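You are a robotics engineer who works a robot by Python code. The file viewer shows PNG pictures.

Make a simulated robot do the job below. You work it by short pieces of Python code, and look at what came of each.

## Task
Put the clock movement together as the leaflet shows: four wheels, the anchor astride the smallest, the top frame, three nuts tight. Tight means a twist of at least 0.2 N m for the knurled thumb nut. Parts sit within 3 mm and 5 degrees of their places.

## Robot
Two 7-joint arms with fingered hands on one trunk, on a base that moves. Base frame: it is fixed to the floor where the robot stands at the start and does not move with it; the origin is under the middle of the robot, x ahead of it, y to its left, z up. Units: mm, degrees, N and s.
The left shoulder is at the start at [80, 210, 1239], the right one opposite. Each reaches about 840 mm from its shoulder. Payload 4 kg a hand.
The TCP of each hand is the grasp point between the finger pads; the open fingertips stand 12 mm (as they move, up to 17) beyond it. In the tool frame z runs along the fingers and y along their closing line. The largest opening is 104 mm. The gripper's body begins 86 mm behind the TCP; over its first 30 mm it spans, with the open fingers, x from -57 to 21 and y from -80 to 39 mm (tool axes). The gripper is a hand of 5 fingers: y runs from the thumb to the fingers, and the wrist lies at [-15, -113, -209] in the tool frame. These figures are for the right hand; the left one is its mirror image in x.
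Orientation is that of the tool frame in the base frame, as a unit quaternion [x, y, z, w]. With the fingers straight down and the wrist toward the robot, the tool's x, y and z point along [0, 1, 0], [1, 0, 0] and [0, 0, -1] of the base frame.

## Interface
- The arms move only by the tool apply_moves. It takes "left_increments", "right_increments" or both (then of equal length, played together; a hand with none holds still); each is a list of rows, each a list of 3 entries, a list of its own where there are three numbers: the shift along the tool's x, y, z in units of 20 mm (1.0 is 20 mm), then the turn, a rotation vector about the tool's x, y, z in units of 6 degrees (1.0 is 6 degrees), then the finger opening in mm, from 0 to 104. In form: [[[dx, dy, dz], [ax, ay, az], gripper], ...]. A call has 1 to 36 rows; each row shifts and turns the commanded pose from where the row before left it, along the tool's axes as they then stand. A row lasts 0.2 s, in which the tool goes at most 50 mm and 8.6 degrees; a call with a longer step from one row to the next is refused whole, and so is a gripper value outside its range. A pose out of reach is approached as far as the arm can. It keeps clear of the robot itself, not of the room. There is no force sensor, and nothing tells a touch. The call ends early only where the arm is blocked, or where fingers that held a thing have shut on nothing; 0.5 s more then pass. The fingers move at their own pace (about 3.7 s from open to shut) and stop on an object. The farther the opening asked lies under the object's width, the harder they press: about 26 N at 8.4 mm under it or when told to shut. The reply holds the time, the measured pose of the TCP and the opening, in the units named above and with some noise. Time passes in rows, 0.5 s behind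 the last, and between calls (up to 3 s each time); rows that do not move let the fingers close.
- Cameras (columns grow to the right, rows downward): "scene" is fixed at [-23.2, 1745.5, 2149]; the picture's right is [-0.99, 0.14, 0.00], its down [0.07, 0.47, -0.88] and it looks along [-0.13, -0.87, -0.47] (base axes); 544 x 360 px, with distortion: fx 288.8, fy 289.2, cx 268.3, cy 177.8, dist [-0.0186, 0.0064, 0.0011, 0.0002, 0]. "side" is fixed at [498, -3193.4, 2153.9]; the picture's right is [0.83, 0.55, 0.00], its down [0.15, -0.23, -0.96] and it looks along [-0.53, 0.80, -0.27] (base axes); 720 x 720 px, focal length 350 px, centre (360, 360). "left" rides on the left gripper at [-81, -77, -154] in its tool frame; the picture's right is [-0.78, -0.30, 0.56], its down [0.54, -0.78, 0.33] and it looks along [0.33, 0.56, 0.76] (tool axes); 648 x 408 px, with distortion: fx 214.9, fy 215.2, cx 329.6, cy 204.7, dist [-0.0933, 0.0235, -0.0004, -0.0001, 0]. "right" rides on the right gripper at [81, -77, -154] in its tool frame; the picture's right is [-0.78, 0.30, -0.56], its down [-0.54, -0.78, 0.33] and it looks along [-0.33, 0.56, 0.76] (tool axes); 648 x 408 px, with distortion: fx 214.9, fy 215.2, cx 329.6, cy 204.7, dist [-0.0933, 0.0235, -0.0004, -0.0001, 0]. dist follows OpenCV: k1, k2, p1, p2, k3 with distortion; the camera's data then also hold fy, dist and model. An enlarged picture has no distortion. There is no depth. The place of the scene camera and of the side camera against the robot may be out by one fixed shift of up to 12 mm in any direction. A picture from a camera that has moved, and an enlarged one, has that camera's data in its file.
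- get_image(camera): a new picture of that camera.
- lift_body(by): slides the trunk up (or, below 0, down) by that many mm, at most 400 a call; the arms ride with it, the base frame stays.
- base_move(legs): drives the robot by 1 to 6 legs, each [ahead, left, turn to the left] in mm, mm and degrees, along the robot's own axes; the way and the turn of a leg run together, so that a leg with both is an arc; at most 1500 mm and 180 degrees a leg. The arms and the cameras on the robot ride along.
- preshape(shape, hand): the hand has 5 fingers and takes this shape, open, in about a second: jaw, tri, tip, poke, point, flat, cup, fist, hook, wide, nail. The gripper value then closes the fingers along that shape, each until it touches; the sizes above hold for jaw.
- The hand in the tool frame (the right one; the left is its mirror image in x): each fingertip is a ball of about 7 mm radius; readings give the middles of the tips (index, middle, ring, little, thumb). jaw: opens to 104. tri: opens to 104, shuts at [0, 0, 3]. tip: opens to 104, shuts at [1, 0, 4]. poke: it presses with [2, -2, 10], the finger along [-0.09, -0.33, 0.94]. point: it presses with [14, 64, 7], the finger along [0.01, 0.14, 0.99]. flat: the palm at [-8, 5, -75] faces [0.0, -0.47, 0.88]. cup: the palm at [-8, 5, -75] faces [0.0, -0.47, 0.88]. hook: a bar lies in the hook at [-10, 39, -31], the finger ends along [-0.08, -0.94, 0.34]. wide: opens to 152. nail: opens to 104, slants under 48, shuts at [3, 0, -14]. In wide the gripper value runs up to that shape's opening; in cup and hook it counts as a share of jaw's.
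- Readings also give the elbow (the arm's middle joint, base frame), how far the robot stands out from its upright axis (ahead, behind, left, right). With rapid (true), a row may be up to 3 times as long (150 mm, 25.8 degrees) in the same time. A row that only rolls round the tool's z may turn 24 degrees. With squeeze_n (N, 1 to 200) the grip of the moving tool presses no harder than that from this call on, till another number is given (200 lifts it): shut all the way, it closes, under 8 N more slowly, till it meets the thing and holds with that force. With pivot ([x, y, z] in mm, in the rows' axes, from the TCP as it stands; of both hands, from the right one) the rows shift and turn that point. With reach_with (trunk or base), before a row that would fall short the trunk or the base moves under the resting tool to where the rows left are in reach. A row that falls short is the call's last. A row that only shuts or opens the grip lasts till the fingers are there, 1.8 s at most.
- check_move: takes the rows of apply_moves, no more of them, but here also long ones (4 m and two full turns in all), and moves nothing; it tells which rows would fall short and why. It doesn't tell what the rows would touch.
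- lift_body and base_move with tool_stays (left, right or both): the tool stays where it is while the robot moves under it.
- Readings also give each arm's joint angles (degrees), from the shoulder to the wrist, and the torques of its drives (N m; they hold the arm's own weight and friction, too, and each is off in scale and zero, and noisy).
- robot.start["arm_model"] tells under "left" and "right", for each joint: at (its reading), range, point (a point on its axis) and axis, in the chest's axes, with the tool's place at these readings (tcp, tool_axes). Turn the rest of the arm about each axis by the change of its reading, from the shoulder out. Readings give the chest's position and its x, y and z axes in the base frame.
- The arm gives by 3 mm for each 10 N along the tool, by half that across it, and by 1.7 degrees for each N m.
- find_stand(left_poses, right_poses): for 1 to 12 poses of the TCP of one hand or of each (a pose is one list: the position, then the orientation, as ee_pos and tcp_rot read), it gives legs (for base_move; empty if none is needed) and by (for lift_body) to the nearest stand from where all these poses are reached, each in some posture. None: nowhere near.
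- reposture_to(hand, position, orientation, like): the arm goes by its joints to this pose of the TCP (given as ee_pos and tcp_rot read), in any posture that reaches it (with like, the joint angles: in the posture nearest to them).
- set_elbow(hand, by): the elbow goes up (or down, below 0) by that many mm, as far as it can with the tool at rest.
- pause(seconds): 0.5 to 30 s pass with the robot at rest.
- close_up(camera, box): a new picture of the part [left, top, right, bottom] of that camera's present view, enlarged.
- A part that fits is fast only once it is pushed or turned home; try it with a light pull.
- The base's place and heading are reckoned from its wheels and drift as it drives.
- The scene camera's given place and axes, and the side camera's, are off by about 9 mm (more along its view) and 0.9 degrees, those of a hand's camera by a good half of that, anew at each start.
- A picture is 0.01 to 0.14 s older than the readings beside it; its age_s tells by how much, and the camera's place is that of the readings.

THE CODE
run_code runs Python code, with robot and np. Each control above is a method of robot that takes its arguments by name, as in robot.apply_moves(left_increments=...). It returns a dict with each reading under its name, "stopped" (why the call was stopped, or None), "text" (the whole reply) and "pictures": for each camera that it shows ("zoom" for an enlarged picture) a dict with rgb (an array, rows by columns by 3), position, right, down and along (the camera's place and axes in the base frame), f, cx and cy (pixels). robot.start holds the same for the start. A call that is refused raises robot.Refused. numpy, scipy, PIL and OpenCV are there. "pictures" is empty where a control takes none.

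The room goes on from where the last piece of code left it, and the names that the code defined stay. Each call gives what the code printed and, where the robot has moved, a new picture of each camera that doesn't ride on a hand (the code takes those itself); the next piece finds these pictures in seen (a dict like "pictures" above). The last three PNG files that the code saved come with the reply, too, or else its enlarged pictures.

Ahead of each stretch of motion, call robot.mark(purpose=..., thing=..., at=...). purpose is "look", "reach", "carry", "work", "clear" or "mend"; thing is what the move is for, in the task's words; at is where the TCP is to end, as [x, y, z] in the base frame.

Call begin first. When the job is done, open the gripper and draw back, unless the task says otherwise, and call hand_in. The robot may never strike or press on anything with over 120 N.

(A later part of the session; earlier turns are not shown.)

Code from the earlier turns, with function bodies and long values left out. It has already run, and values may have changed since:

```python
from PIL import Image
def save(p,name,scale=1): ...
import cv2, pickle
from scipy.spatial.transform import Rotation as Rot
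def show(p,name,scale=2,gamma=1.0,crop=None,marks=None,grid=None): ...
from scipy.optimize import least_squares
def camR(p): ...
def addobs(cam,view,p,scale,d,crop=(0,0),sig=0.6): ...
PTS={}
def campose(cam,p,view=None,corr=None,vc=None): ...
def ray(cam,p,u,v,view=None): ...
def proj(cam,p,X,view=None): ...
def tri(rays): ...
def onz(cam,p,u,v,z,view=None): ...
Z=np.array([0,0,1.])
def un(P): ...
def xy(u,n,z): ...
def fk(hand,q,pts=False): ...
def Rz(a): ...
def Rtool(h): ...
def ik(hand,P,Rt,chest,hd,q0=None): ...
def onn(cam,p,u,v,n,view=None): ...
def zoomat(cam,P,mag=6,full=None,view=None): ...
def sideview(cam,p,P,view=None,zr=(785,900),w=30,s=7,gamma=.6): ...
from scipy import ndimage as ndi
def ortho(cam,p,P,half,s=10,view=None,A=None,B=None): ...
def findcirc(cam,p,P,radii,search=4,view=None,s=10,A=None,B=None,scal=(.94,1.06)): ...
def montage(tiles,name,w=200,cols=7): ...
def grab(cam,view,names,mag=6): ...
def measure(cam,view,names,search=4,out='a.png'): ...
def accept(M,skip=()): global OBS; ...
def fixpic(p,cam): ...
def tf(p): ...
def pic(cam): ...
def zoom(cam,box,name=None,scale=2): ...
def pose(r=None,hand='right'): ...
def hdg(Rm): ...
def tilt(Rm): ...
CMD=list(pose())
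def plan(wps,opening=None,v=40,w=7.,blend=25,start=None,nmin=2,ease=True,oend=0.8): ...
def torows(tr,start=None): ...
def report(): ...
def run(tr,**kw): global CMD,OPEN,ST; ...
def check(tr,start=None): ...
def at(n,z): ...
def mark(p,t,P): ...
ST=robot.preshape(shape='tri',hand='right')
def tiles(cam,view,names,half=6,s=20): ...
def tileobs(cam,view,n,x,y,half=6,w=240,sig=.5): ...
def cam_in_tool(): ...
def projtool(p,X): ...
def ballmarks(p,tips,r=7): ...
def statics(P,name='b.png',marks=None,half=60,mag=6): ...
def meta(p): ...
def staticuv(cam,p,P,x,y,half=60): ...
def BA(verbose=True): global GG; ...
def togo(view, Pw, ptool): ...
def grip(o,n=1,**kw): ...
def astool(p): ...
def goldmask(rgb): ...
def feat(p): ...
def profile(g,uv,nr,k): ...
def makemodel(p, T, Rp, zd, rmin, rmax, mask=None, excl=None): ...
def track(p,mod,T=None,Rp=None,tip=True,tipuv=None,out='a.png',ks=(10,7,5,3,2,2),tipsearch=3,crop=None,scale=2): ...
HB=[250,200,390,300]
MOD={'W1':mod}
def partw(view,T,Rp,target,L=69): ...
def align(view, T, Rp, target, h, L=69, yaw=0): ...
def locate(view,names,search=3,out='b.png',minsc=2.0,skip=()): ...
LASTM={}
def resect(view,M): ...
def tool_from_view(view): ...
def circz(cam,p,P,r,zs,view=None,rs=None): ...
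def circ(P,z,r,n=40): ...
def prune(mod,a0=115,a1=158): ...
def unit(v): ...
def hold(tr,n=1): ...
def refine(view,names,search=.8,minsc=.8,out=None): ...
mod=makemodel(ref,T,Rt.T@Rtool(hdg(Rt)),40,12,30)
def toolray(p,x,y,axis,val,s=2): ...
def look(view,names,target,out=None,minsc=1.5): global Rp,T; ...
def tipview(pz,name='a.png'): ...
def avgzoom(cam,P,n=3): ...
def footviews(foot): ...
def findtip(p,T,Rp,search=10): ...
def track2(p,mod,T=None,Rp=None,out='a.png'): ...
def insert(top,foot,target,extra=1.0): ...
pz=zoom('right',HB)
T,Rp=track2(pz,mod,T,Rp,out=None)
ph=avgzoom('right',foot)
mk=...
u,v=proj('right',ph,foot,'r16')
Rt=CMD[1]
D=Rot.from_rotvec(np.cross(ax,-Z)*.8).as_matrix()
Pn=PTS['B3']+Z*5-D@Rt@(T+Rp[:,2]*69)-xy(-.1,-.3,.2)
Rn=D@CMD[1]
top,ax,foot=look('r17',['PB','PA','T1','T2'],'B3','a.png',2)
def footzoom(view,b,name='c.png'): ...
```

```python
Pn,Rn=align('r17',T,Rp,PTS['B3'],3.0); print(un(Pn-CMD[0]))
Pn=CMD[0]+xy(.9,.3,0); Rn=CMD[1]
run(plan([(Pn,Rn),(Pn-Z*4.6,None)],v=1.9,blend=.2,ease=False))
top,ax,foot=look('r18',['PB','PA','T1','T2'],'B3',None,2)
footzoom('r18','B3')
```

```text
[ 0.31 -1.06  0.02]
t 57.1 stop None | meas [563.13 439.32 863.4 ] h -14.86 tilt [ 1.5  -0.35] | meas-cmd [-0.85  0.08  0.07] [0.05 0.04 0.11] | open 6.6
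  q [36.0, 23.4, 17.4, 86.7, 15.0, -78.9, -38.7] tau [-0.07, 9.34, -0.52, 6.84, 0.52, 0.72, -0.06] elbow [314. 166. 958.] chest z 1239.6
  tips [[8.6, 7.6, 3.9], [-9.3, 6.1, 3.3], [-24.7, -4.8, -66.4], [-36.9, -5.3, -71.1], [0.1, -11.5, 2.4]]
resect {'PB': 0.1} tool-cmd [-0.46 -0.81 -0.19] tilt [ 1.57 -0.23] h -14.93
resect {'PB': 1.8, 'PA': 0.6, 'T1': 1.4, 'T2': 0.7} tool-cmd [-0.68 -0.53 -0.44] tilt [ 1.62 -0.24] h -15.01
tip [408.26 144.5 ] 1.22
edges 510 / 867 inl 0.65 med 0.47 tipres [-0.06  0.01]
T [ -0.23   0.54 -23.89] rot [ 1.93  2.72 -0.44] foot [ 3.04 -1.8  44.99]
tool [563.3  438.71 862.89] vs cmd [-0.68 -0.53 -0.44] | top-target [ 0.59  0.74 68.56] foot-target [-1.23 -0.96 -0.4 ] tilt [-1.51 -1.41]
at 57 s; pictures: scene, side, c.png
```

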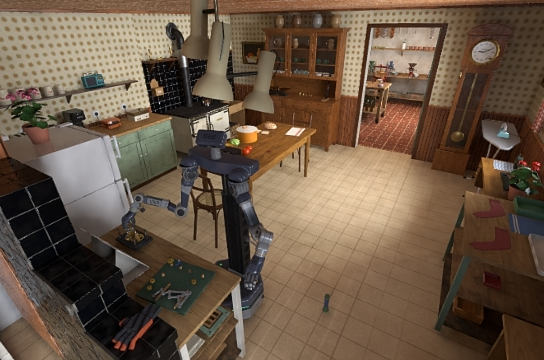

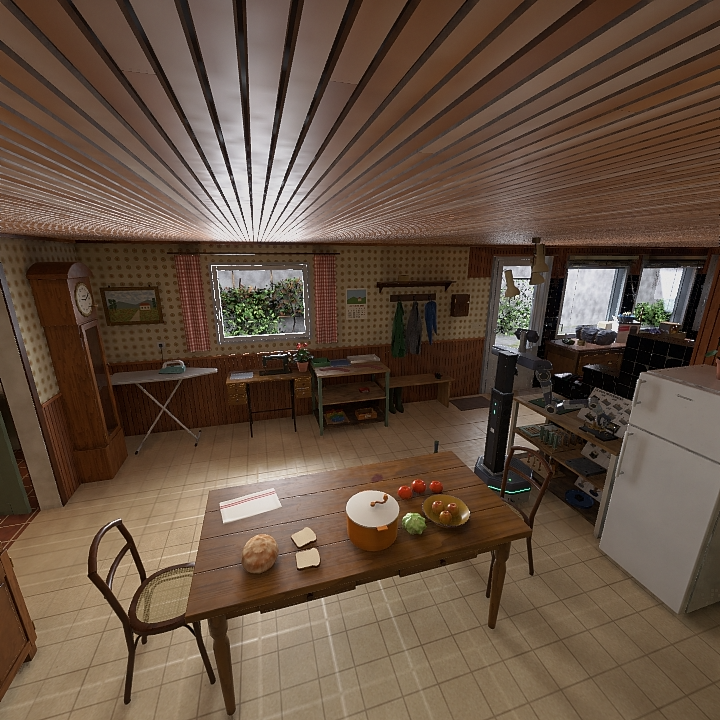

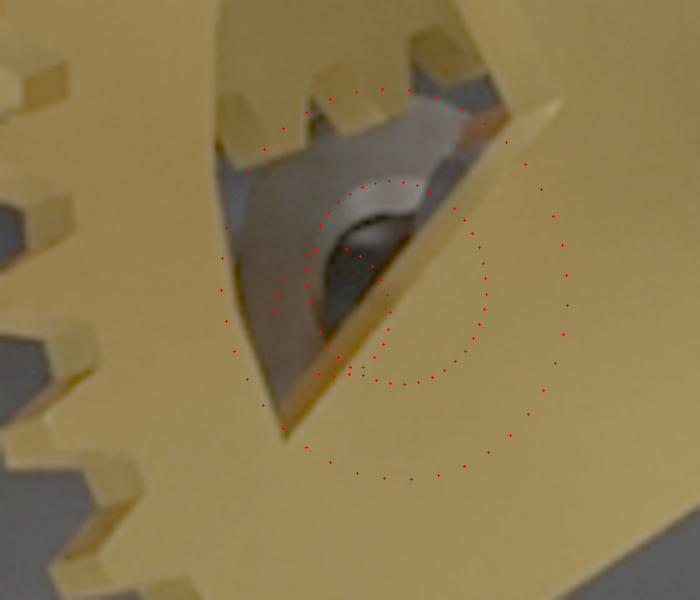

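```python
mark('carry','third wheel',CMD[0]-Z*10.5)
run(plan([(CMD[0]+xy(.1,0,-5),None)],v=2.5,ease=False))
if ST['right_joint torques'][3]>5.7:
    run(plan([(CMD[0]+xy(0,0,-5.5),None)],v=2.8,ease=False))
top,ax,foot=look('r19',['PB','PA','T1','T2'],'B3','a.png',2)
```

```text
t 58.0 stop None | meas [564.53 439.09 857.9 ] h -14.86 tilt [ 1.5  -0.35] | meas-cmd [ 0.45 -0.15 -0.43] [0.05 0.04 0.11] | open 5.3
  q [36.0, 23.2, 17.4, 86.2, 15.1, -78.2, -38.9] tau [0.16, 9.01, -0.35, 6.81, 0.59, 0.81, -0.08] elbow [314. 166. 955.] chest z 1239.6
  tips [[8.6, 7.6, 3.9], [-9.3, 6.1, 3.3], [-24.7, -4.8, -66.4], [-36.9, -5.3, -71.1], [0.1, -11.5, 2.4]]
t 58.6 stop None | meas [564.21 440.81 853.7 ] h -14.91 tilt [ 1.56 -0.1 ] | meas-cmd [0.13 1.57 0.87] [ 0.3  -0.02  0.06] | open 5.3
  q [35.9, 22.9, 17.4, 85.7, 15.2, -77.3, -39.1] tau [-0.56, 7.89, -0.56, 5.69, 0.39, 0.65, -0.03] elbow [318. 165. 956.] chest z 1239.7
  tips [[8.6, 7.6, 3.9], [-9.3, 6.1, 3.3], [-24.7, -4.8, -66.4], [-36.9, -5.3, -71.1], [0.1, -11.5, 2.4]]
resect {'PB': 0.1} tool-cmd [-0.53  0.76  1.39] tilt [ 1.59 -0.24] h -14.94
resect {'PB': 0.5, 'PA': 1.5, 'T1': 3.7, 'T2': 0.9} tool-cmd [-0.33  0.44  1.8 ] tilt [ 1.56 -0.13] h -14.81
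tip [409.  141.9] 1.23
edges 507 / 867 inl 0.61 med 0.5 tipres [-0.1   0.02]
T [ -0.1    1.   -24.07] rot [ 2.91  2.87 -0.08] foot [ 3.35 -2.5  44.75]
tool [563.75 439.68 854.64] vs cmd [-0.33  0.44  1.8 ] | top-target [ 1.05  2.15 60.48] foot-target [-1.31 -0.51 -8.43] tilt [-1.96 -2.21]
at 59 s; pictures: scene, side, b.png, a.png
```

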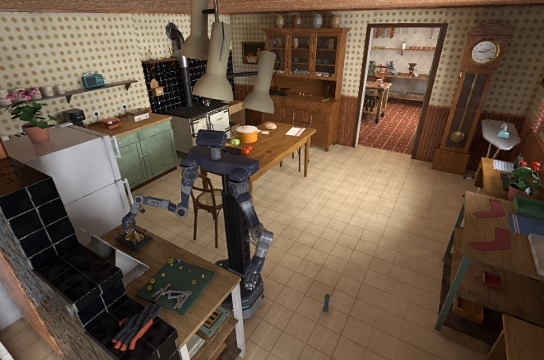

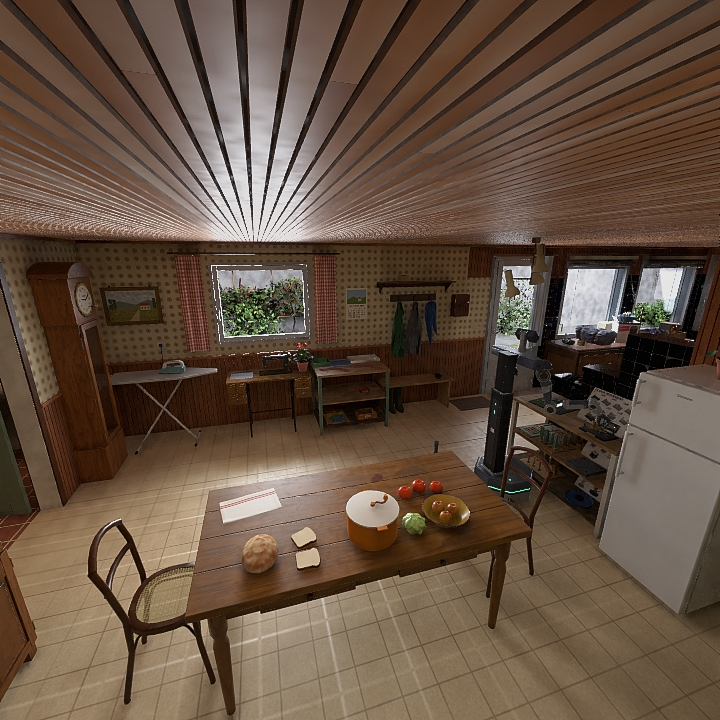

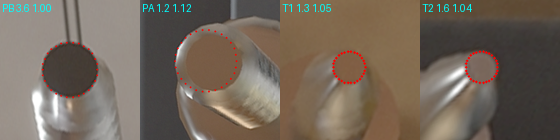

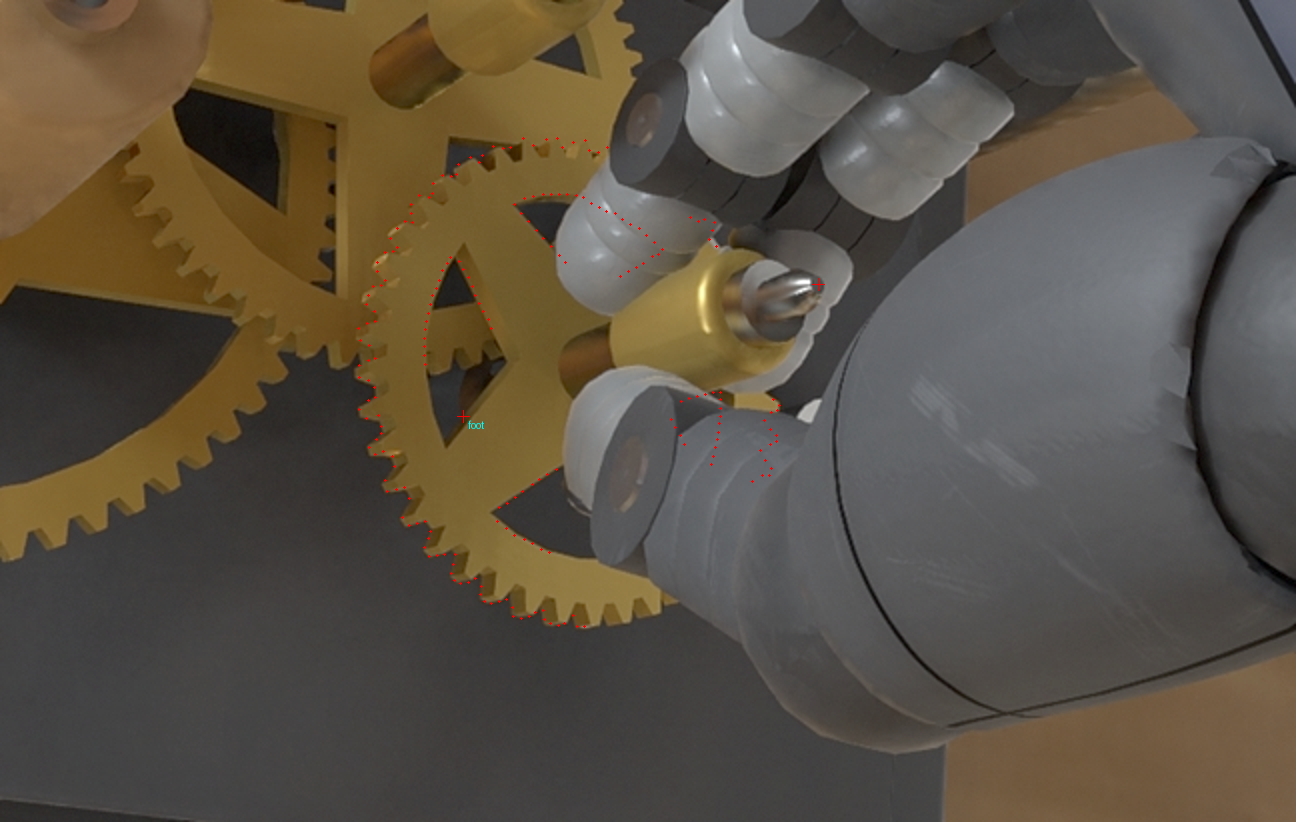

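```python
mark('clear','third wheel',CMD[0]+Z*75)
grip(21)
top,ax,foot=look('r20',['PB','T1','T2'],'B3','a.png',2)
Image.fromarray(np.hstack([sideview(c,avgzoom(c,PTS[n],1),PTS[n],zr=(835,885),w=12,s=12,gamma=.5) for c in('side','scene') for n in('T2','T3')])).save('b.png'); print(PTS['T3'])
```

```text
t 59.9 stop None | meas [562.46 439.92 851.6 ] h -14.92 tilt [ 1.47 -0.24] | meas-cmd [-1.62  0.68 -1.23] [0.16 0.07 0.06] | open 20.8
  q [35.9, 22.8, 17.4, 85.4, 15.3, -77.1, -39.2] tau [-0.02, 9.33, -0.41, 6.65, 0.5, 0.72, -0.07] elbow [318. 165. 956.] chest z 1239.6
  tips [[9.6, 16.8, 3.9], [-8.3, 17.7, 2.7], [-23.9, -7.4, -59.1], [-36.9, -7.2, -63.3], [-0.5, -19.2, 3.5]]
resect {'PB': 0.1} tool-cmd [-0.6   0.45 -0.98] tilt [ 1.51 -0.28] h -14.92
resect {'PB': 0.6, 'T1': 1.5, 'T2': 1.6} tool-cmd [-0.57  0.2  -0.64] tilt [ 1.56 -0.29] h -14.95
tip [409.1  147.72] 1.0
edges 584 / 867 inl 0.67 med 0.49 tipres [-0.07  0.01]
T [  0.54  -1.11 -25.88] rot [0.59 1.74 0.12] foot [ 2.63 -1.82 43.09]
tool [563.51 439.44 852.2 ] vs cmd [-0.57  0.2  -0.64] | top-target [-0.39  0.1  59.82] foot-target [-0.72 -0.39 -9.18] tilt [-0.27 -0.41]
[711.63 -46.7  877.03]
at 60 s; pictures: scene, side, a.png, b.png
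```

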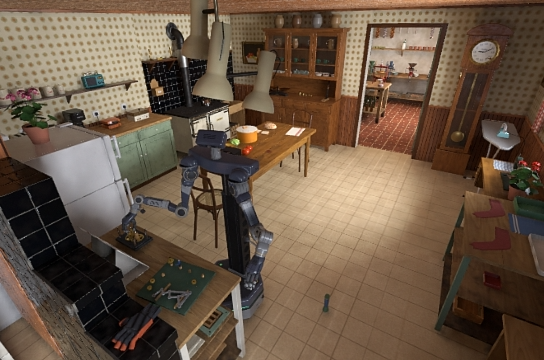

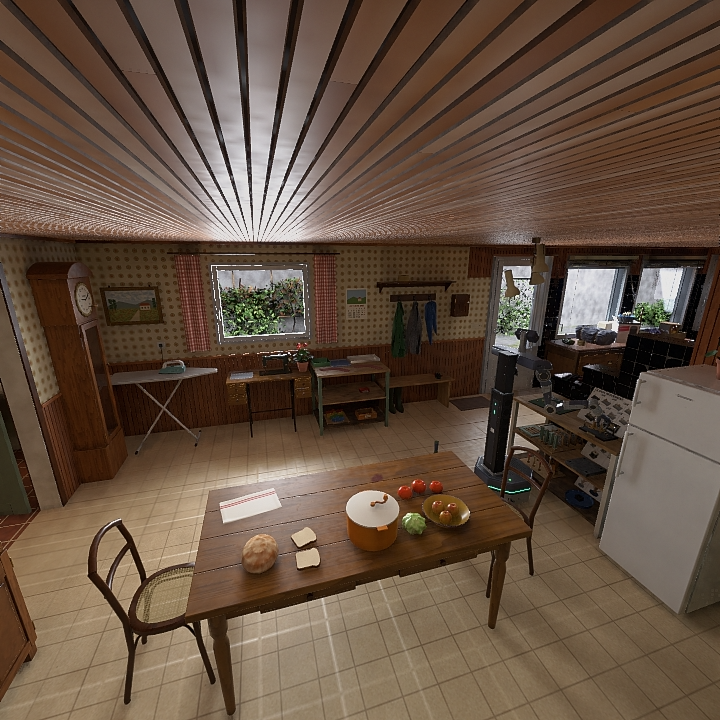

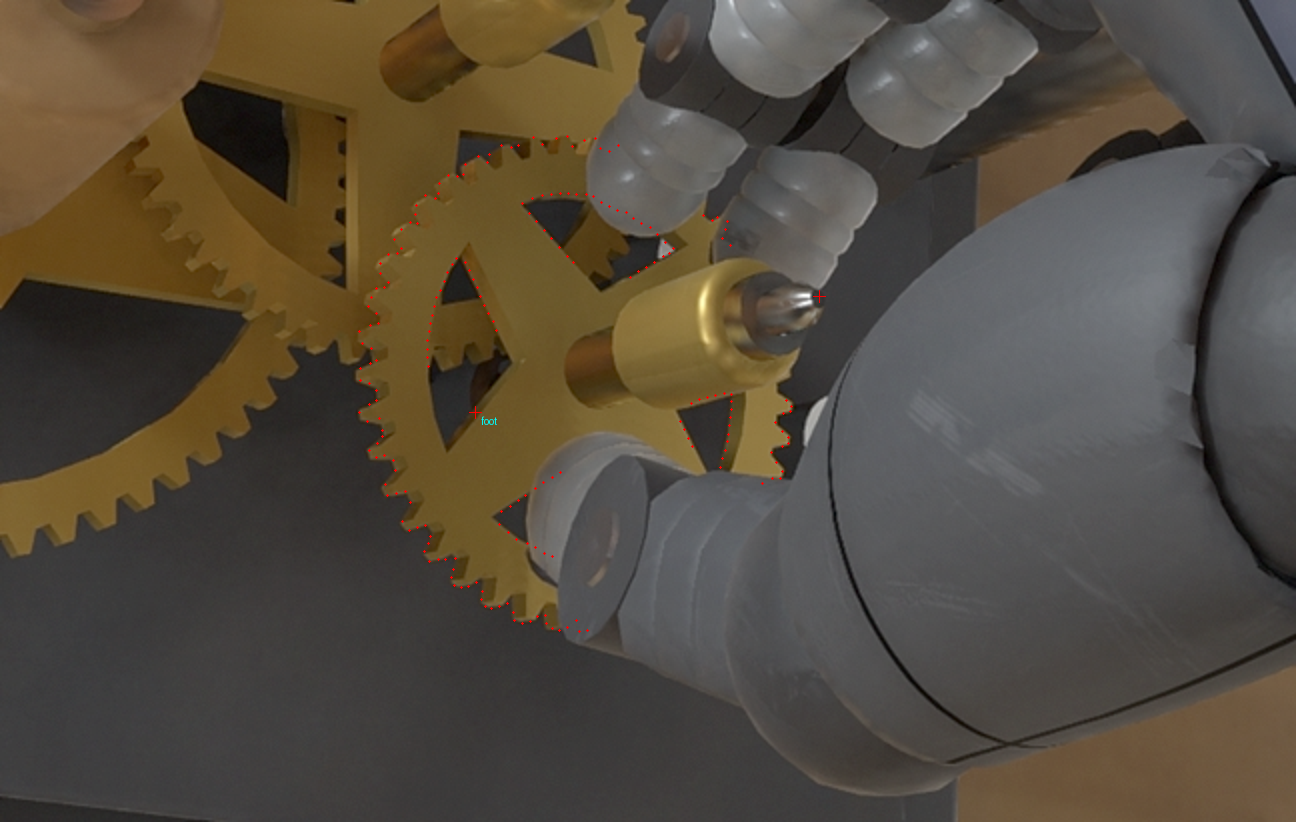

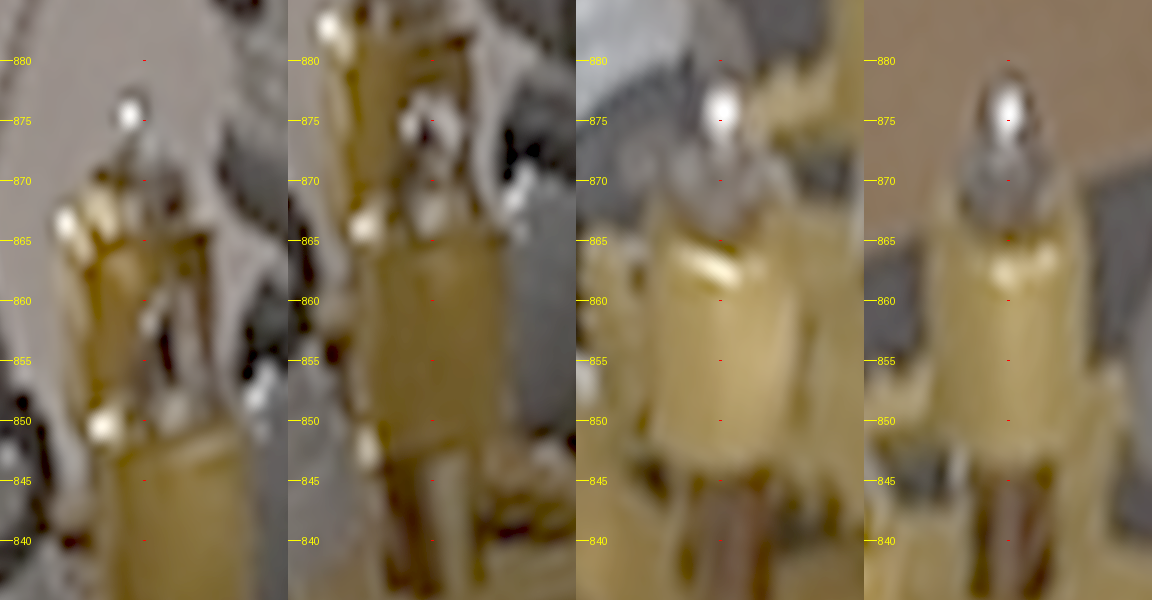

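```python
mark('reach','smallest wheel',at('W4',850))
BM=xy(1.1,1.9,.3)
tr=hold(plan([(CMD[0]+Z*80,None),(at('W4',922)+BM,Rtool(15)),(at('W4',886)+BM,None)],24,blend=30))
for i in range(3): tr[i]=(tr[i][0],tr[i][1],21)
run(tr)
locate('r21',['W4','AN','N3','FA','FC','F3','F5','N2'],minsc=2,skip=['W4','AN'],out=None); refine('r21',['W4','AN','N3','FA','FC','F3','F5'],.8,out='b.png')
Pt,Rt=tool_from_view('r21'); print(Rt.T@(PTS['W4']-Pt))
```

```text
t 64.4 stop None | meas [112.57 490.58 889.4 ] h 14.99 tilt [0.09 0.31] | meas-cmd [ 0.37 -0.41  3.1 ] [ 0.31 -0.09 -0.01] | open 23.6
  q [-9.0, 15.3, -12.1, 101.8, -0.9, -79.6, 6.3] tau [0.2, 7.04, 0.54, 6.56, 0.02, 0.83, -0.11] elbow [253. 141. 945.] chest z 1238.7
  tips [[8.7, 19.4, 4.8], [-8.7, 18.6, 4.4], [-25.3, -6.3, -56.4], [-35.5, -8.0, -62.4], [0.3, -20.0, 3.4]]
resect {'N3': 0.2, 'FA': 0.4, 'FC': 0.2, 'F3': 0.2, 'F5': 0.2, 'N2': 0.3} tool-cmd [ 0.14 -1.31  1.78] tilt [0.16 0.35] h 14.92
resect {'N3': 0.3, 'FA': 0.3, 'FC': 0.1, 'F3': 0.2, 'F5': 0.1, 'N2': 0.1, 'W4': 0.0, 'AN': 0.5} tool-cmd [ 0.2  -1.43  1.68] tilt [0.14 0.39] h 14.92
[ 1.47 -0.26 23.17]
at 64 s; pictures: scene, side, b.png
```

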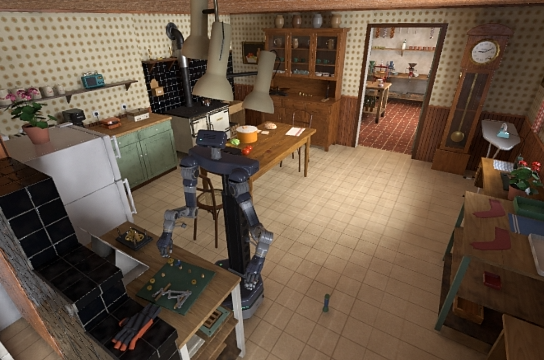

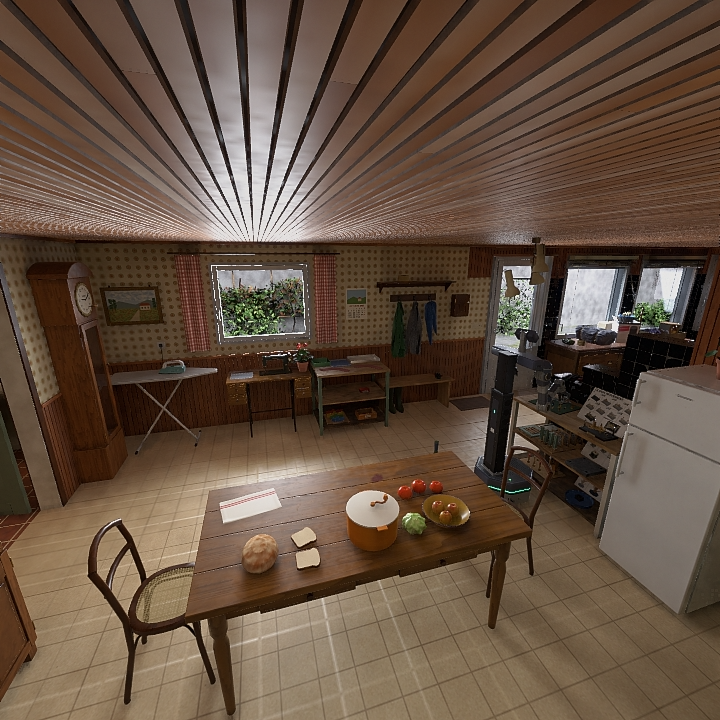

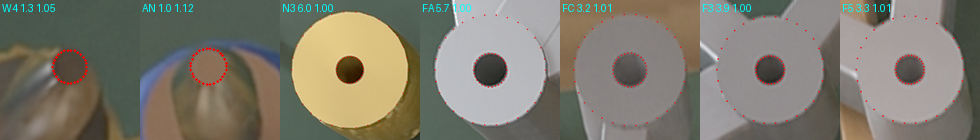

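```python
def feat(p):
    g=p['rgb'].astype(np.float32)+6; c=(g[...,0]-g[...,2])/(g[...,0]+g[...,2]); c=np.clip(c,0.05,.45)
    return ndi.gaussian_filter(np.dstack([c,0*c,0*c]),(.8,.8,0))
accept(LASTM['r21'])
G=togo('r21',PTS['W4'],[-.1,.5,-13.8])
run(hold(plan([(G+Z*20,None),(G,None)],24,v=16,blend=8)))
locate('r22',['W4','AN','N3','FA','FC','F3','F5','N2'],minsc=2,skip=['W4','AN'],out=None); refine('r22',['W4','N3','FA','FC','F3','F5'],.8)
Pt,Rt=tool_from_view('r22'); T=Rt.T@(PTS['W4']-Pt); print('in tool',T)
HB=[268,210,376,278]
ref=zoom('right',HB); mod=makemodel(ref,T,Rt.T@Rtool(hdg(Rt)),34,7,24); prune(mod); mod['thr']=.07; MOD['W4']=mod
print(projtool(ref,T)); findtip(ref,T,mod['R'])
if np.hypot(T[0],T[1]-.6)<1.0:
    grip(0,squeeze_n=10)
    T,Rp=track2(zoom('right',HB),mod)
```

```text
t 66.0 stop None | meas [112.68 490.01 850.  ] h 14.99 tilt [0.09 0.31] | meas-cmd [ 1.72 -0.09  0.68] [ 0.31 -0.09 -0.01] | open 23.6
  q [-8.9, 11.8, -12.3, 97.8, -1.7, -72.2, 6.4] tau [-0.49, 7.4, 0.12, 6.78, -0.14, 0.86, -0.02] elbow [258. 124. 941.] chest z 1238.7
  tips [[8.7, 19.4, 4.8], [-8.7, 18.6, 4.4], [-25.3, -6.3, -56.4], [-35.5, -8.0, -62.4], [0.3, -20.0, 3.4]]
resect {'N3': 0.3, 'FA': 0.3, 'FC': 0.4, 'F3': 0.5, 'F5': 0.4, 'N2': 0.5} tool-cmd [ 0.22 -1.3   0.76] tilt [0.16 0.34] h 14.89
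resect {'N3': 0.3, 'FA': 0.3, 'FC': 0.4, 'F3': 0.5, 'F5': 0.4, 'N2': 0.4, 'W4': 0.1} tool-cmd [ 0.25 -1.3   0.78] tilt [0.16 0.34] h 14.90
in tool [ -0.03   0.38 -14.69]
[[393.69 170.51]]
tip [394.09 170.11] 1.26
t 67.7 stop None | meas [112.32 489.96 849.9 ] h 14.99 tilt [0.09 0.31] | meas-cmd [ 1.36 -0.14  0.58] [ 0.31 -0.09 -0.01] | open 5.4
  q [-9.0, 11.8, -12.3, 97.8, -1.7, -72.2, 6.5] tau [-0.04, 7.05, 0.33, 7.04, -0.03, 1.0, -0.06] elbow [258. 124. 941.] chest z 1238.7
  tips [[9.0, 8.3, 3.6], [-9.8, 10.7, 1.8], [-25.7, -6.9, -61.0], [-35.8, -7.4, -67.2], [0.3, -8.6, 2.8]]
tip [396.49 171.51] 0.42
edges 273 / 781 inl 0.68 med 0.4 tipres [ 0.01 -0.  ]
T [-4.31  4.3  -7.64] rot [ -1.77   3.51 -12.07] foot [ 0.11  5.97 61.2 ]
at 68 s; pictures: scene, side, a.png
```

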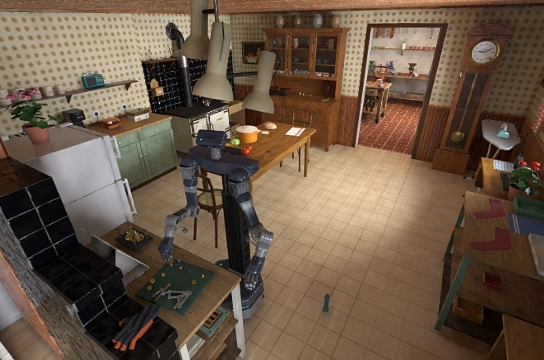

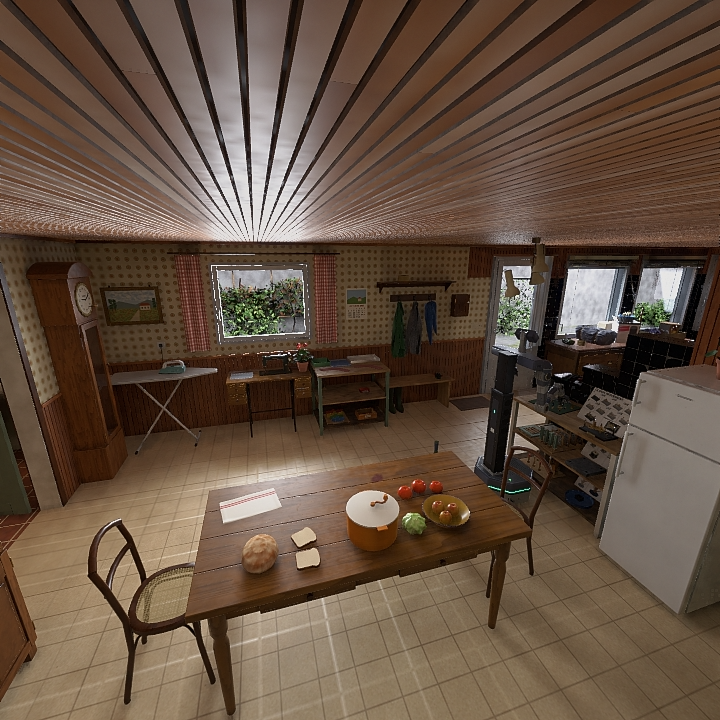

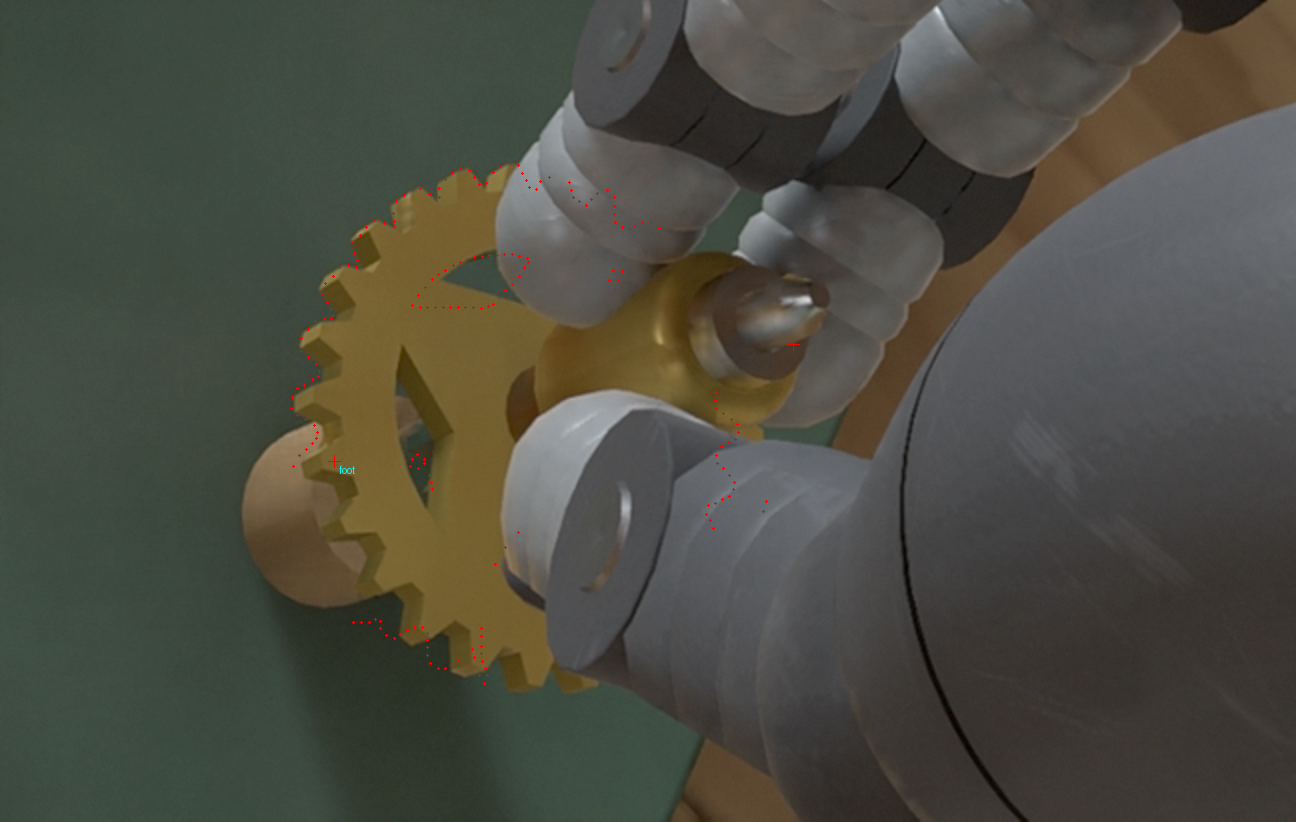

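```python
pz=zoom('right',HB)
import io,contextlib
def trackscore(p,mod,T,Rp):
    g=feat(p); uv=projtool(p,T+mod['X']@Rp.T); tg=projtool(p,T+mod['X2']@Rp.T)-uv; tg/=np.linalg.norm(tg,axis=1)[:,None]; nr=np.c_[tg[:,1],-tg[:,0]]
    ts,d=profile(g,uv,nr,.5); return (d@np.array(mod.get('w',[1,.4,-.6]))).max(1).clip(0,.12).mean()
def track3(p,mod,T0=None,Rp0=None,out='a.png',search=35,tipuv=None):
    T0=mod['T'] if T0 is None else T0; Rp0=mod['R'] if Rp0 is None else Rp0
    uv=findtip(p,T0,Rp0,search) if tipuv is None else tipuv; T1=toolray(p,uv[0]+.5,uv[1]+.5,2,T0[2],1)
    g=ndi.gaussian_filter(feat(p)@np.array(mod.get('w',[1,.4,-.6])),1.0); gy,gx=np.gradient(g); best=[]
    X=mod['X'][::2];X2=mod['X2'][::2]
    for rz in np.arange(-9,9.1,1.5):
      for rx in np.arange(-7,7.1,.6):
        for ry in np.arange(-7,7.1,.6):
            R2=cv2.Rodrigues(np.radians([rx,ry,0.]))[0]@Rp0@cv2.Rodrigues(np.radians([0,0,rz]))[0]
            q=(T1-PC_+X@R2.T)@RC_; a=q[:,:2]/q[:,2:]*p['f']+[p['cx'],p['cy']]; q=(T1-PC_+X2@R2.T)@RC_; tg=q[:,:2]/q[:,2:]*p['f']+[p['cx'],p['cy']]-a
            i=np.clip(np.round(a).astype(int),0,[g.shape[1]-1,g.shape[0]-1]); best.append(((gx[i[:,1],i[:,0]]*tg[:,1]-gy[i[:,1],i[:,0]]*tg[:,0]).mean(),rx,ry,rz,R2))
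    b=max(best,key=lambda x:x[0]); print('coarse',np.array(b[1:4]))
    return track(p,mod,T1,b[4],tipuv=uv,out=out,ks=(4,3,2,2))
PC_,RC_=cam_in_tool()
T,Rp=track3(pz,mod)
```

```text
tip [409.49 149.31] 0.9
coarse [3.8 1.4 1.5]
edges 382 / 781 inl 0.87 med 0.25 tipres [-0.01 -0.01]
T [ -0.48   3.6  -16.24] rot [3.51 0.7  1.95] foot [ 0.43 -0.6  52.63]
at 68 s; pictures: a.png
```

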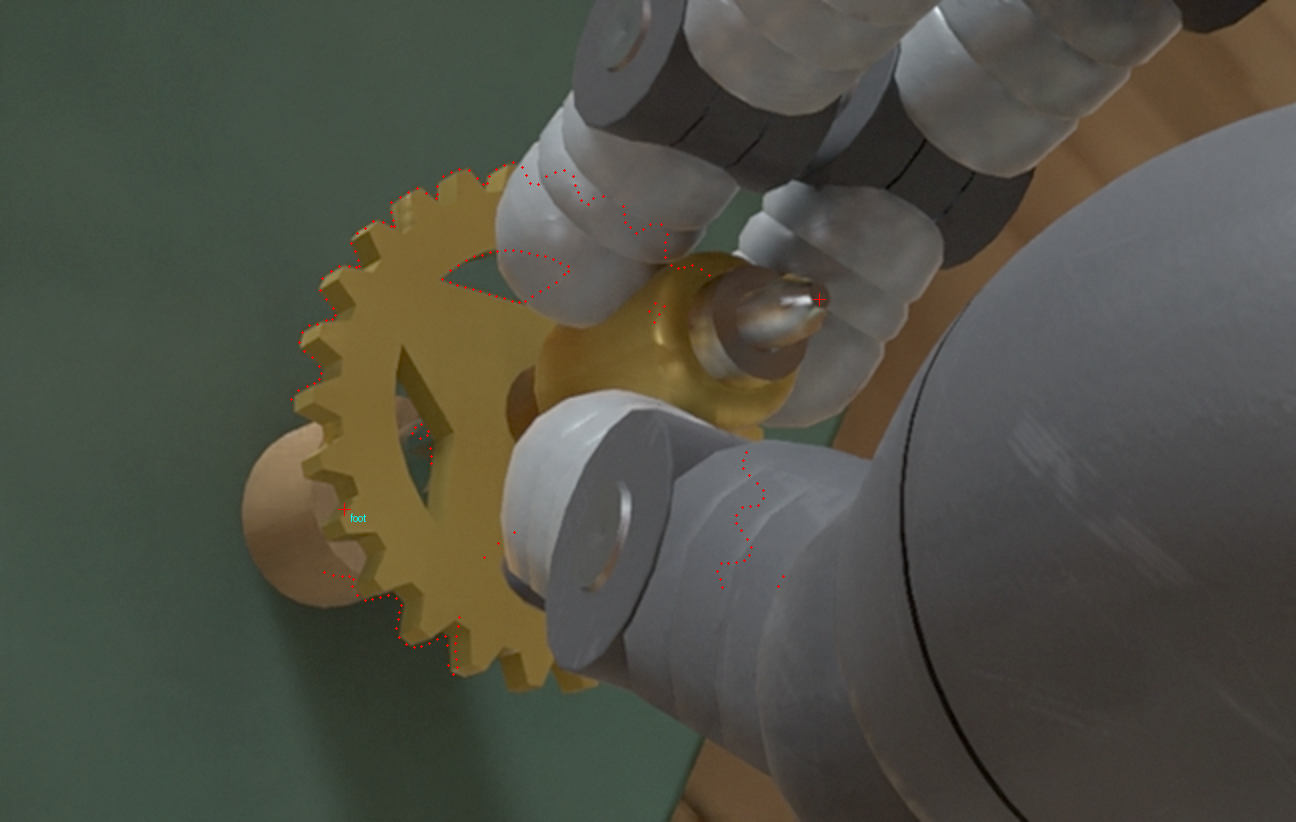

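```python
X=mod['X']; uv=projtool(pz,T+X@Rp.T); k=(np.hypot(X[:,0],X[:,1])<23)&(uv[:,0]<262)&~((uv[:,1]>200)&(uv[:,1]<297)); mod['X']=X[k]; mod['X2']=mod['X2'][k]
P0=CMD[0]-2.2*CMD[1][:,1]; off=xy(1.3,.7,0)-2*Rtool(30)[:,1]
mark('carry','smallest wheel',at('B4',862))
tr=plan([(P0+Z*2,None)],v=7,ease=False,nmin=1)
tr+=plan([(P0+Z*15,None)],v=7,ease=False,start=tr[-1][:2])
tr+=plan([(P0+Z*118,None),(at('B4',970)+off,Rtool(30)),(at('B4',886)+off,None)],start=tr[-1][:2],blend=40)
tr=hold(tr); print(len(tr)); c=check(tr)
def look(view,names,target,out=None,minsc=2):
    global T,Rp
    locate(view,names,out=None,minsc=minsc); refine(view,names,1.0,out=out and 'b.png'); T,Rp=track3(zoom('right',HB),mod,T,Rp,out=out); return partw(view,T,Rp,PTS[target])
if 'every row' in c['text']:
    run(tr)
    top,ax,foot=look('r23',['B4','B5','PB','PA','T1','T2','T3'],'B4','a.png',2)
    Image.fromarray(np.hstack(footviews(foot))).save('c.png'); print(un(foot))
```

```text
23
check: every row is in reach
right fingertips at the last pose, as now bent (base frame): [[740.0, -37.0, 881.0], [759.0, -39.0, 882.0], [770.0, -59.0, 946.0], [780.0, -63.0, 952.0], [745.0, -56.0, 882.0]]
t 73.4 stop None | meas [590.08 461.99 885.5 ] h 30.11 tilt [0.03 0.16] | meas-cmd [ 1.36  0.9  -0.5 ] [ 0.16 -0.03  0.11] | open 5.2
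  q [49.0, 46.2, 10.0, 55.6, 30.2, -97.5, -81.4] tau [-0.3, 12.91, 0.01, 6.69, 0.92, 0.17, -0.01] elbow [ 409.  215. 1017.] chest z 1238.4
  tips [[9.0, 7.8, 2.2], [-10.1, 10.3, 3.2], [-25.1, -5.1, -64.8], [-37.1, -5.6, -69.0], [0.3, -8.6, 2.8]]
resect {'B5': 0.0} tool-cmd [ 0.54  0.75 -0.72] tilt [0.11 0.16] h 29.99
resect {'B5': 0.7, 'PB': 1.4, 'PA': 1.2, 'T2': 3.4, 'T3': 1.2} tool-cmd [ 0.56  0.65 -0.47] tilt [0.09 0.12] h 29.93
tip [410.28 147.71] 1.39
coarse [ 0.2 -0.4  1.5]
edges 328 / 414 inl 0.65 med 0.5 tipres [-0.02  0.01]
T [ -0.2    3.54 -16.82] rot [3.34 0.42 2.63] foot [ 0.4  -0.46 52.06]
tool [589.28 461.74 885.53] vs cmd [ 0.56  0.65 -0.47] | top-target [ 1.24  2.76 84.13] foot-target [ 2.83 -0.87 15.24] tilt [ 1.32 -3.01]
[589.25 461.25 833.47]
at 73 s; pictures: scene, side, b.png, a.png, c.png
```

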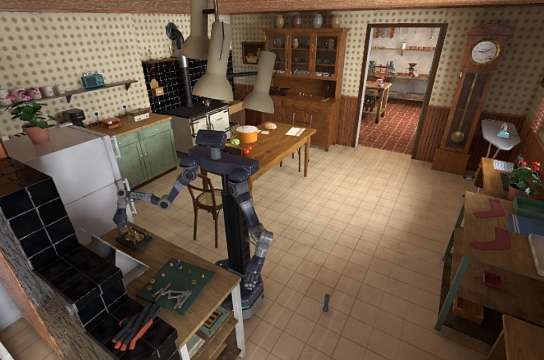

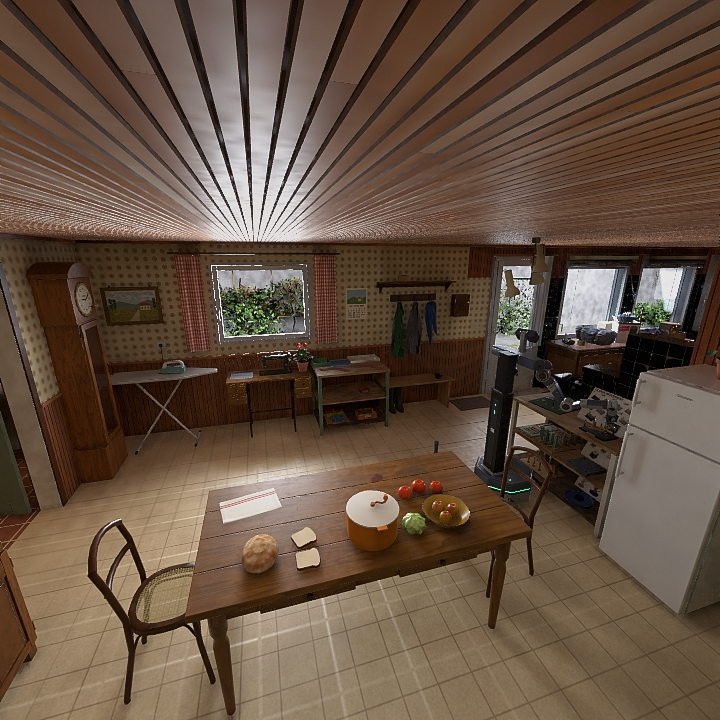

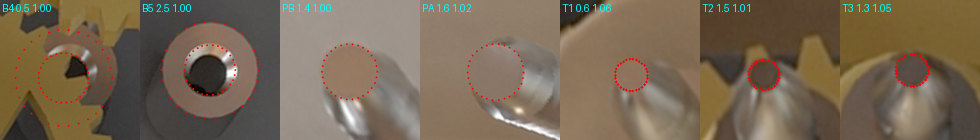

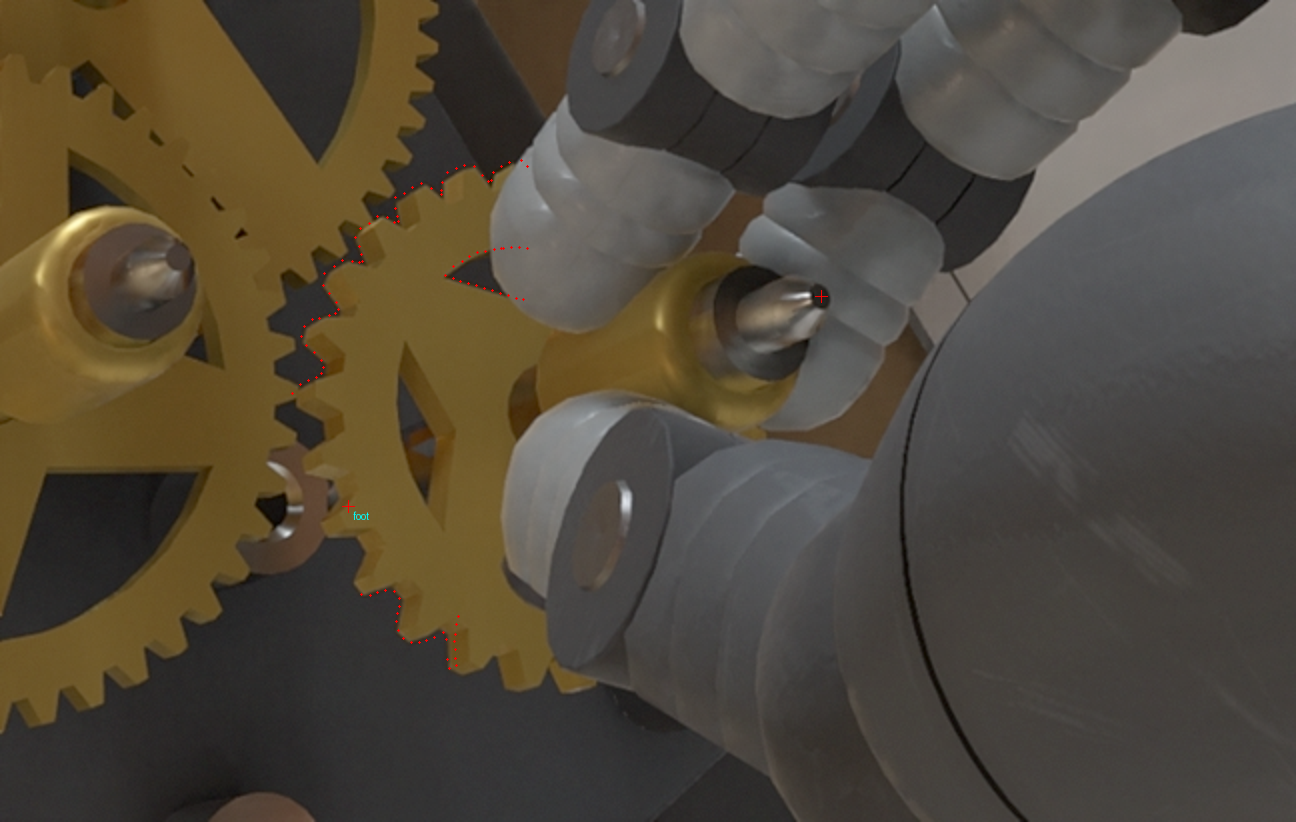

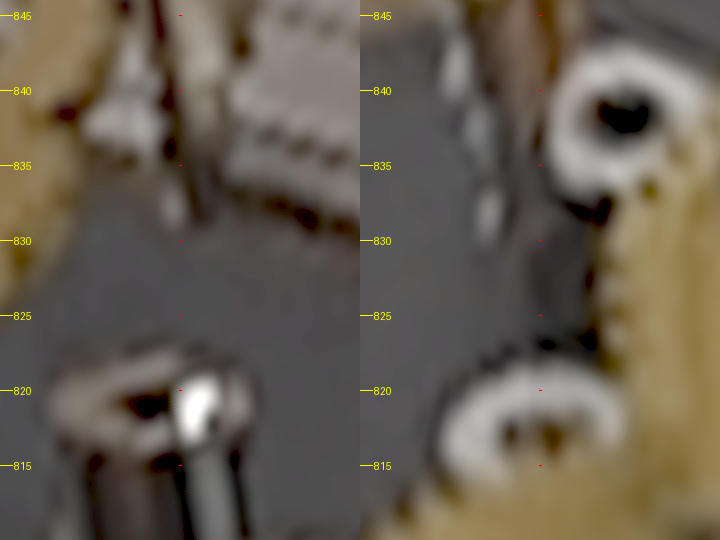

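```python
def track(p,mod,T=None,Rp=None,tip=True,tipuv=None,out='a.png',ks=(10,7,5,3,2,2),crop=None,scale=1.5):
    g=feat(p); T=(mod['T'] if T is None else T).copy(); Rp=(mod['R'] if Rp is None else Rp).copy(); dil=0
    for k in ks:
        uv=projtool(p,T+mod['X']@Rp.T); tg=projtool(p,T+mod['X2']@Rp.T)-uv; tg/=np.linalg.norm(tg,axis=1)[:,None]; nr=np.c_[tg[:,1],-tg[:,0]]; uv=uv+dil*nr
        ts,d=profile(g,uv,nr,k); sc=d@np.array(mod.get('w',[1,.4,-.6])); i=(sc*np.exp(-.5*(ts/k/1.5)**2)).argmax(1); best=sc[np.arange(len(i)),i]; tgt=uv+ts[i][:,None]*nr; ok=best>mod.get('thr',.03)
        def f(x):
            R2=cv2.Rodrigues(x[3:6])[0]@Rp; r=((projtool(p,T+x[:3]+mod['X'][ok]@R2.T)-tgt[ok])*nr[ok]).sum(1)+x[6]
            return np.r_[r,np.tile((T[2]+x[2]-mod['T'][2])*mod.get('zw',.5),30),np.tile(projtool(p,T+x[:3])[0]-tipuv,60)]
        s=least_squares(f,np.r_[np.zeros(6),dil],loss='soft_l1',f_scale=.5,x_scale=[1,1,1,.02,.02,.02,1]); T=T+s.x[:3]; Rp=cv2.Rodrigues(s.x[3:6])[0]@Rp; dil=s.x[6]
    r=s.fun[:ok.sum()]; print('edges',ok.sum(),'/',len(ok),'inl',(np.abs(r)<.7).mean().round(2),'med',np.median(np.abs(r)).round(2),'dil %.2f'%dil,'T',T,'rot',np.degrees(Rot.from_matrix(Rp).as_rotvec()),'foot',T+Rp@[0,0,69])
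    if out:
        mk=projtool(p,T+mod['X'][::4]@Rp.T).tolist()+[list(projtool(p,T)[0])+[''],list(projtool(p,T+Rp@[0,0,69])[0])+['foot']]
        show(p,out,scale,.7,marks=mk,crop=crop)
    return T,Rp
pz=zoom('right',HB); T,Rp=track3(pz,mod,T,Rp,out=None); top,ax,foot=partw('r23',T,Rp,PTS['B4'])
def footall(view,b,name='c.png'):
    ims=[]
    for cam in('right','side','scene'):
        vw=view if cam=='right' else None; ph=avgzoom(cam,foot,3); o,Rm=campose(cam,ph,vw); d=foot-o; r=np.cross(d,ax); r/=np.linalg.norm(r)
        X=[top+ax*l+r*s*2.2 for l in np.arange(59,70.1,1.4) for s in(-1,1)]+[top+ax*l+r*s*4.15 for l in np.arange(53,59.1,1.5) for s in(-1,1)]+[top+ax*70]
        mk=proj(cam,ph,np.vstack([X,circ(PTS[b],PTS[b][2],6.65,24),circ(PTS[b],PTS[b][2],3.45,16)]),vw).tolist()
        C=(foot+PTS[b])/2+Z*4; u,v=proj(cam,ph,C,vw); h=(13 if cam=='right' else 23)*ph['f']/(d@Rm[:,2])
        show(ph,'/tmp/t.bmp',235/h,.5,crop=(u-h,v-h,u+h+1,v+h+1),marks=mk); ims.append(np.array(Image.open('/tmp/t.bmp').crop((0,0,470,470))))
    Image.fromarray(np.hstack(ims)).save(name)
footall('r23','B4')
```

```text
tip [410.26 147.51] 1.39
coarse [0.2 0.2 0. ]
edges 311 / 414 inl 0.69 med 0.49 dil -1.35 T [ -1.21   4.64 -14.95] rot [3.97 0.73 2.72] foot [-0.22 -0.12 53.88]
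tool [589.28 461.74 885.53] vs cmd [ 0.56  0.65 -0.47] | top-target [ 1.57  4.21 82.26] foot-target [ 3.19 -0.26 13.42] tilt [ 1.35 -3.71]
at 73 s; pictures: c.png
```

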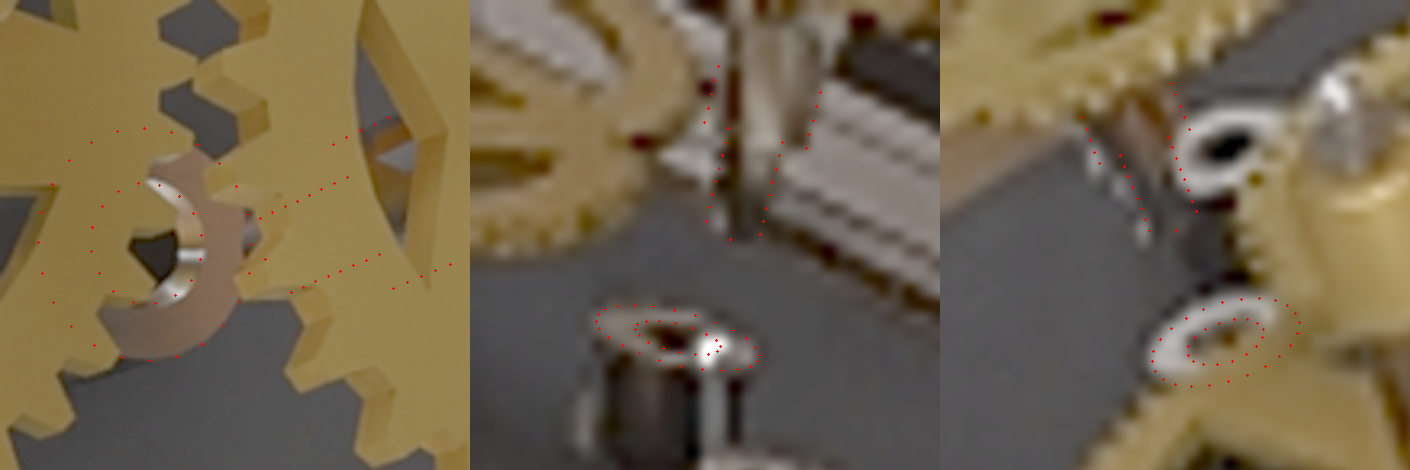

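```python
Pn,Rn=align('r23',T,Rp,PTS['B4'],3.8); Pn=Pn+xy(0,-.3,0)
run(hold(plan([(Pn,Rn)],v=8,w=3.5)))
top,ax,foot=look('r24',['B5','PB','PA','T1','T2','T3'],'B4',None,2)
footall('r24','B4')
```

```text
t 74.4 stop None | meas [586.67 458.15 876.2 ] h 30.00 tilt [-1.4   3.51] | meas-cmd [-0.12  0.59 -0.05] [-0.2   0.06 -0.01] | open 5.6
  q [49.7, 43.9, 11.7, 56.3, 33.0, -96.6, -84.1] tau [0.36, 13.57, 0.25, 6.1, 1.06, 0.09, -0.13] elbow [ 405.  209. 1010.] chest z 1238.5
  tips [[7.9, 9.2, 4.2], [-10.1, 10.3, 3.2], [-25.1, -5.1, -64.8], [-37.1, -5.6, -69.0], [0.3, -8.6, 2.8]]
resect {'B5': 1.0, 'PA': 0.6, 'T2': 1.8} tool-cmd [-0.3   0.89  0.43] tilt [-1.4  3.6] h 30.00
resect {'B5': 1.0, 'PA': 1.2, 'T2': 3.5, 'PB': 1.2, 'T3': 1.8} tool-cmd [-0.49  0.91  0.27] tilt [-1.3   3.57] h 29.96
tip [411.41 150.34] 1.3
coarse [ 0.2 -0.4  1.5]
edges 178 / 414 inl 0.71 med 0.26 dil -1.19 T [ -1.5    4.33 -15.  ] rot [3.83 0.33 3.6 ] foot [-0.96 -0.27 53.84]
tool [586.3  458.47 876.52] vs cmd [-0.49  0.91  0.27] | top-target [-0.64 -0.1  73.57] foot-target [-0.37 -0.05  4.57] tilt [0.22 0.04]
at 74 s; pictures: scene, side, c.png
```

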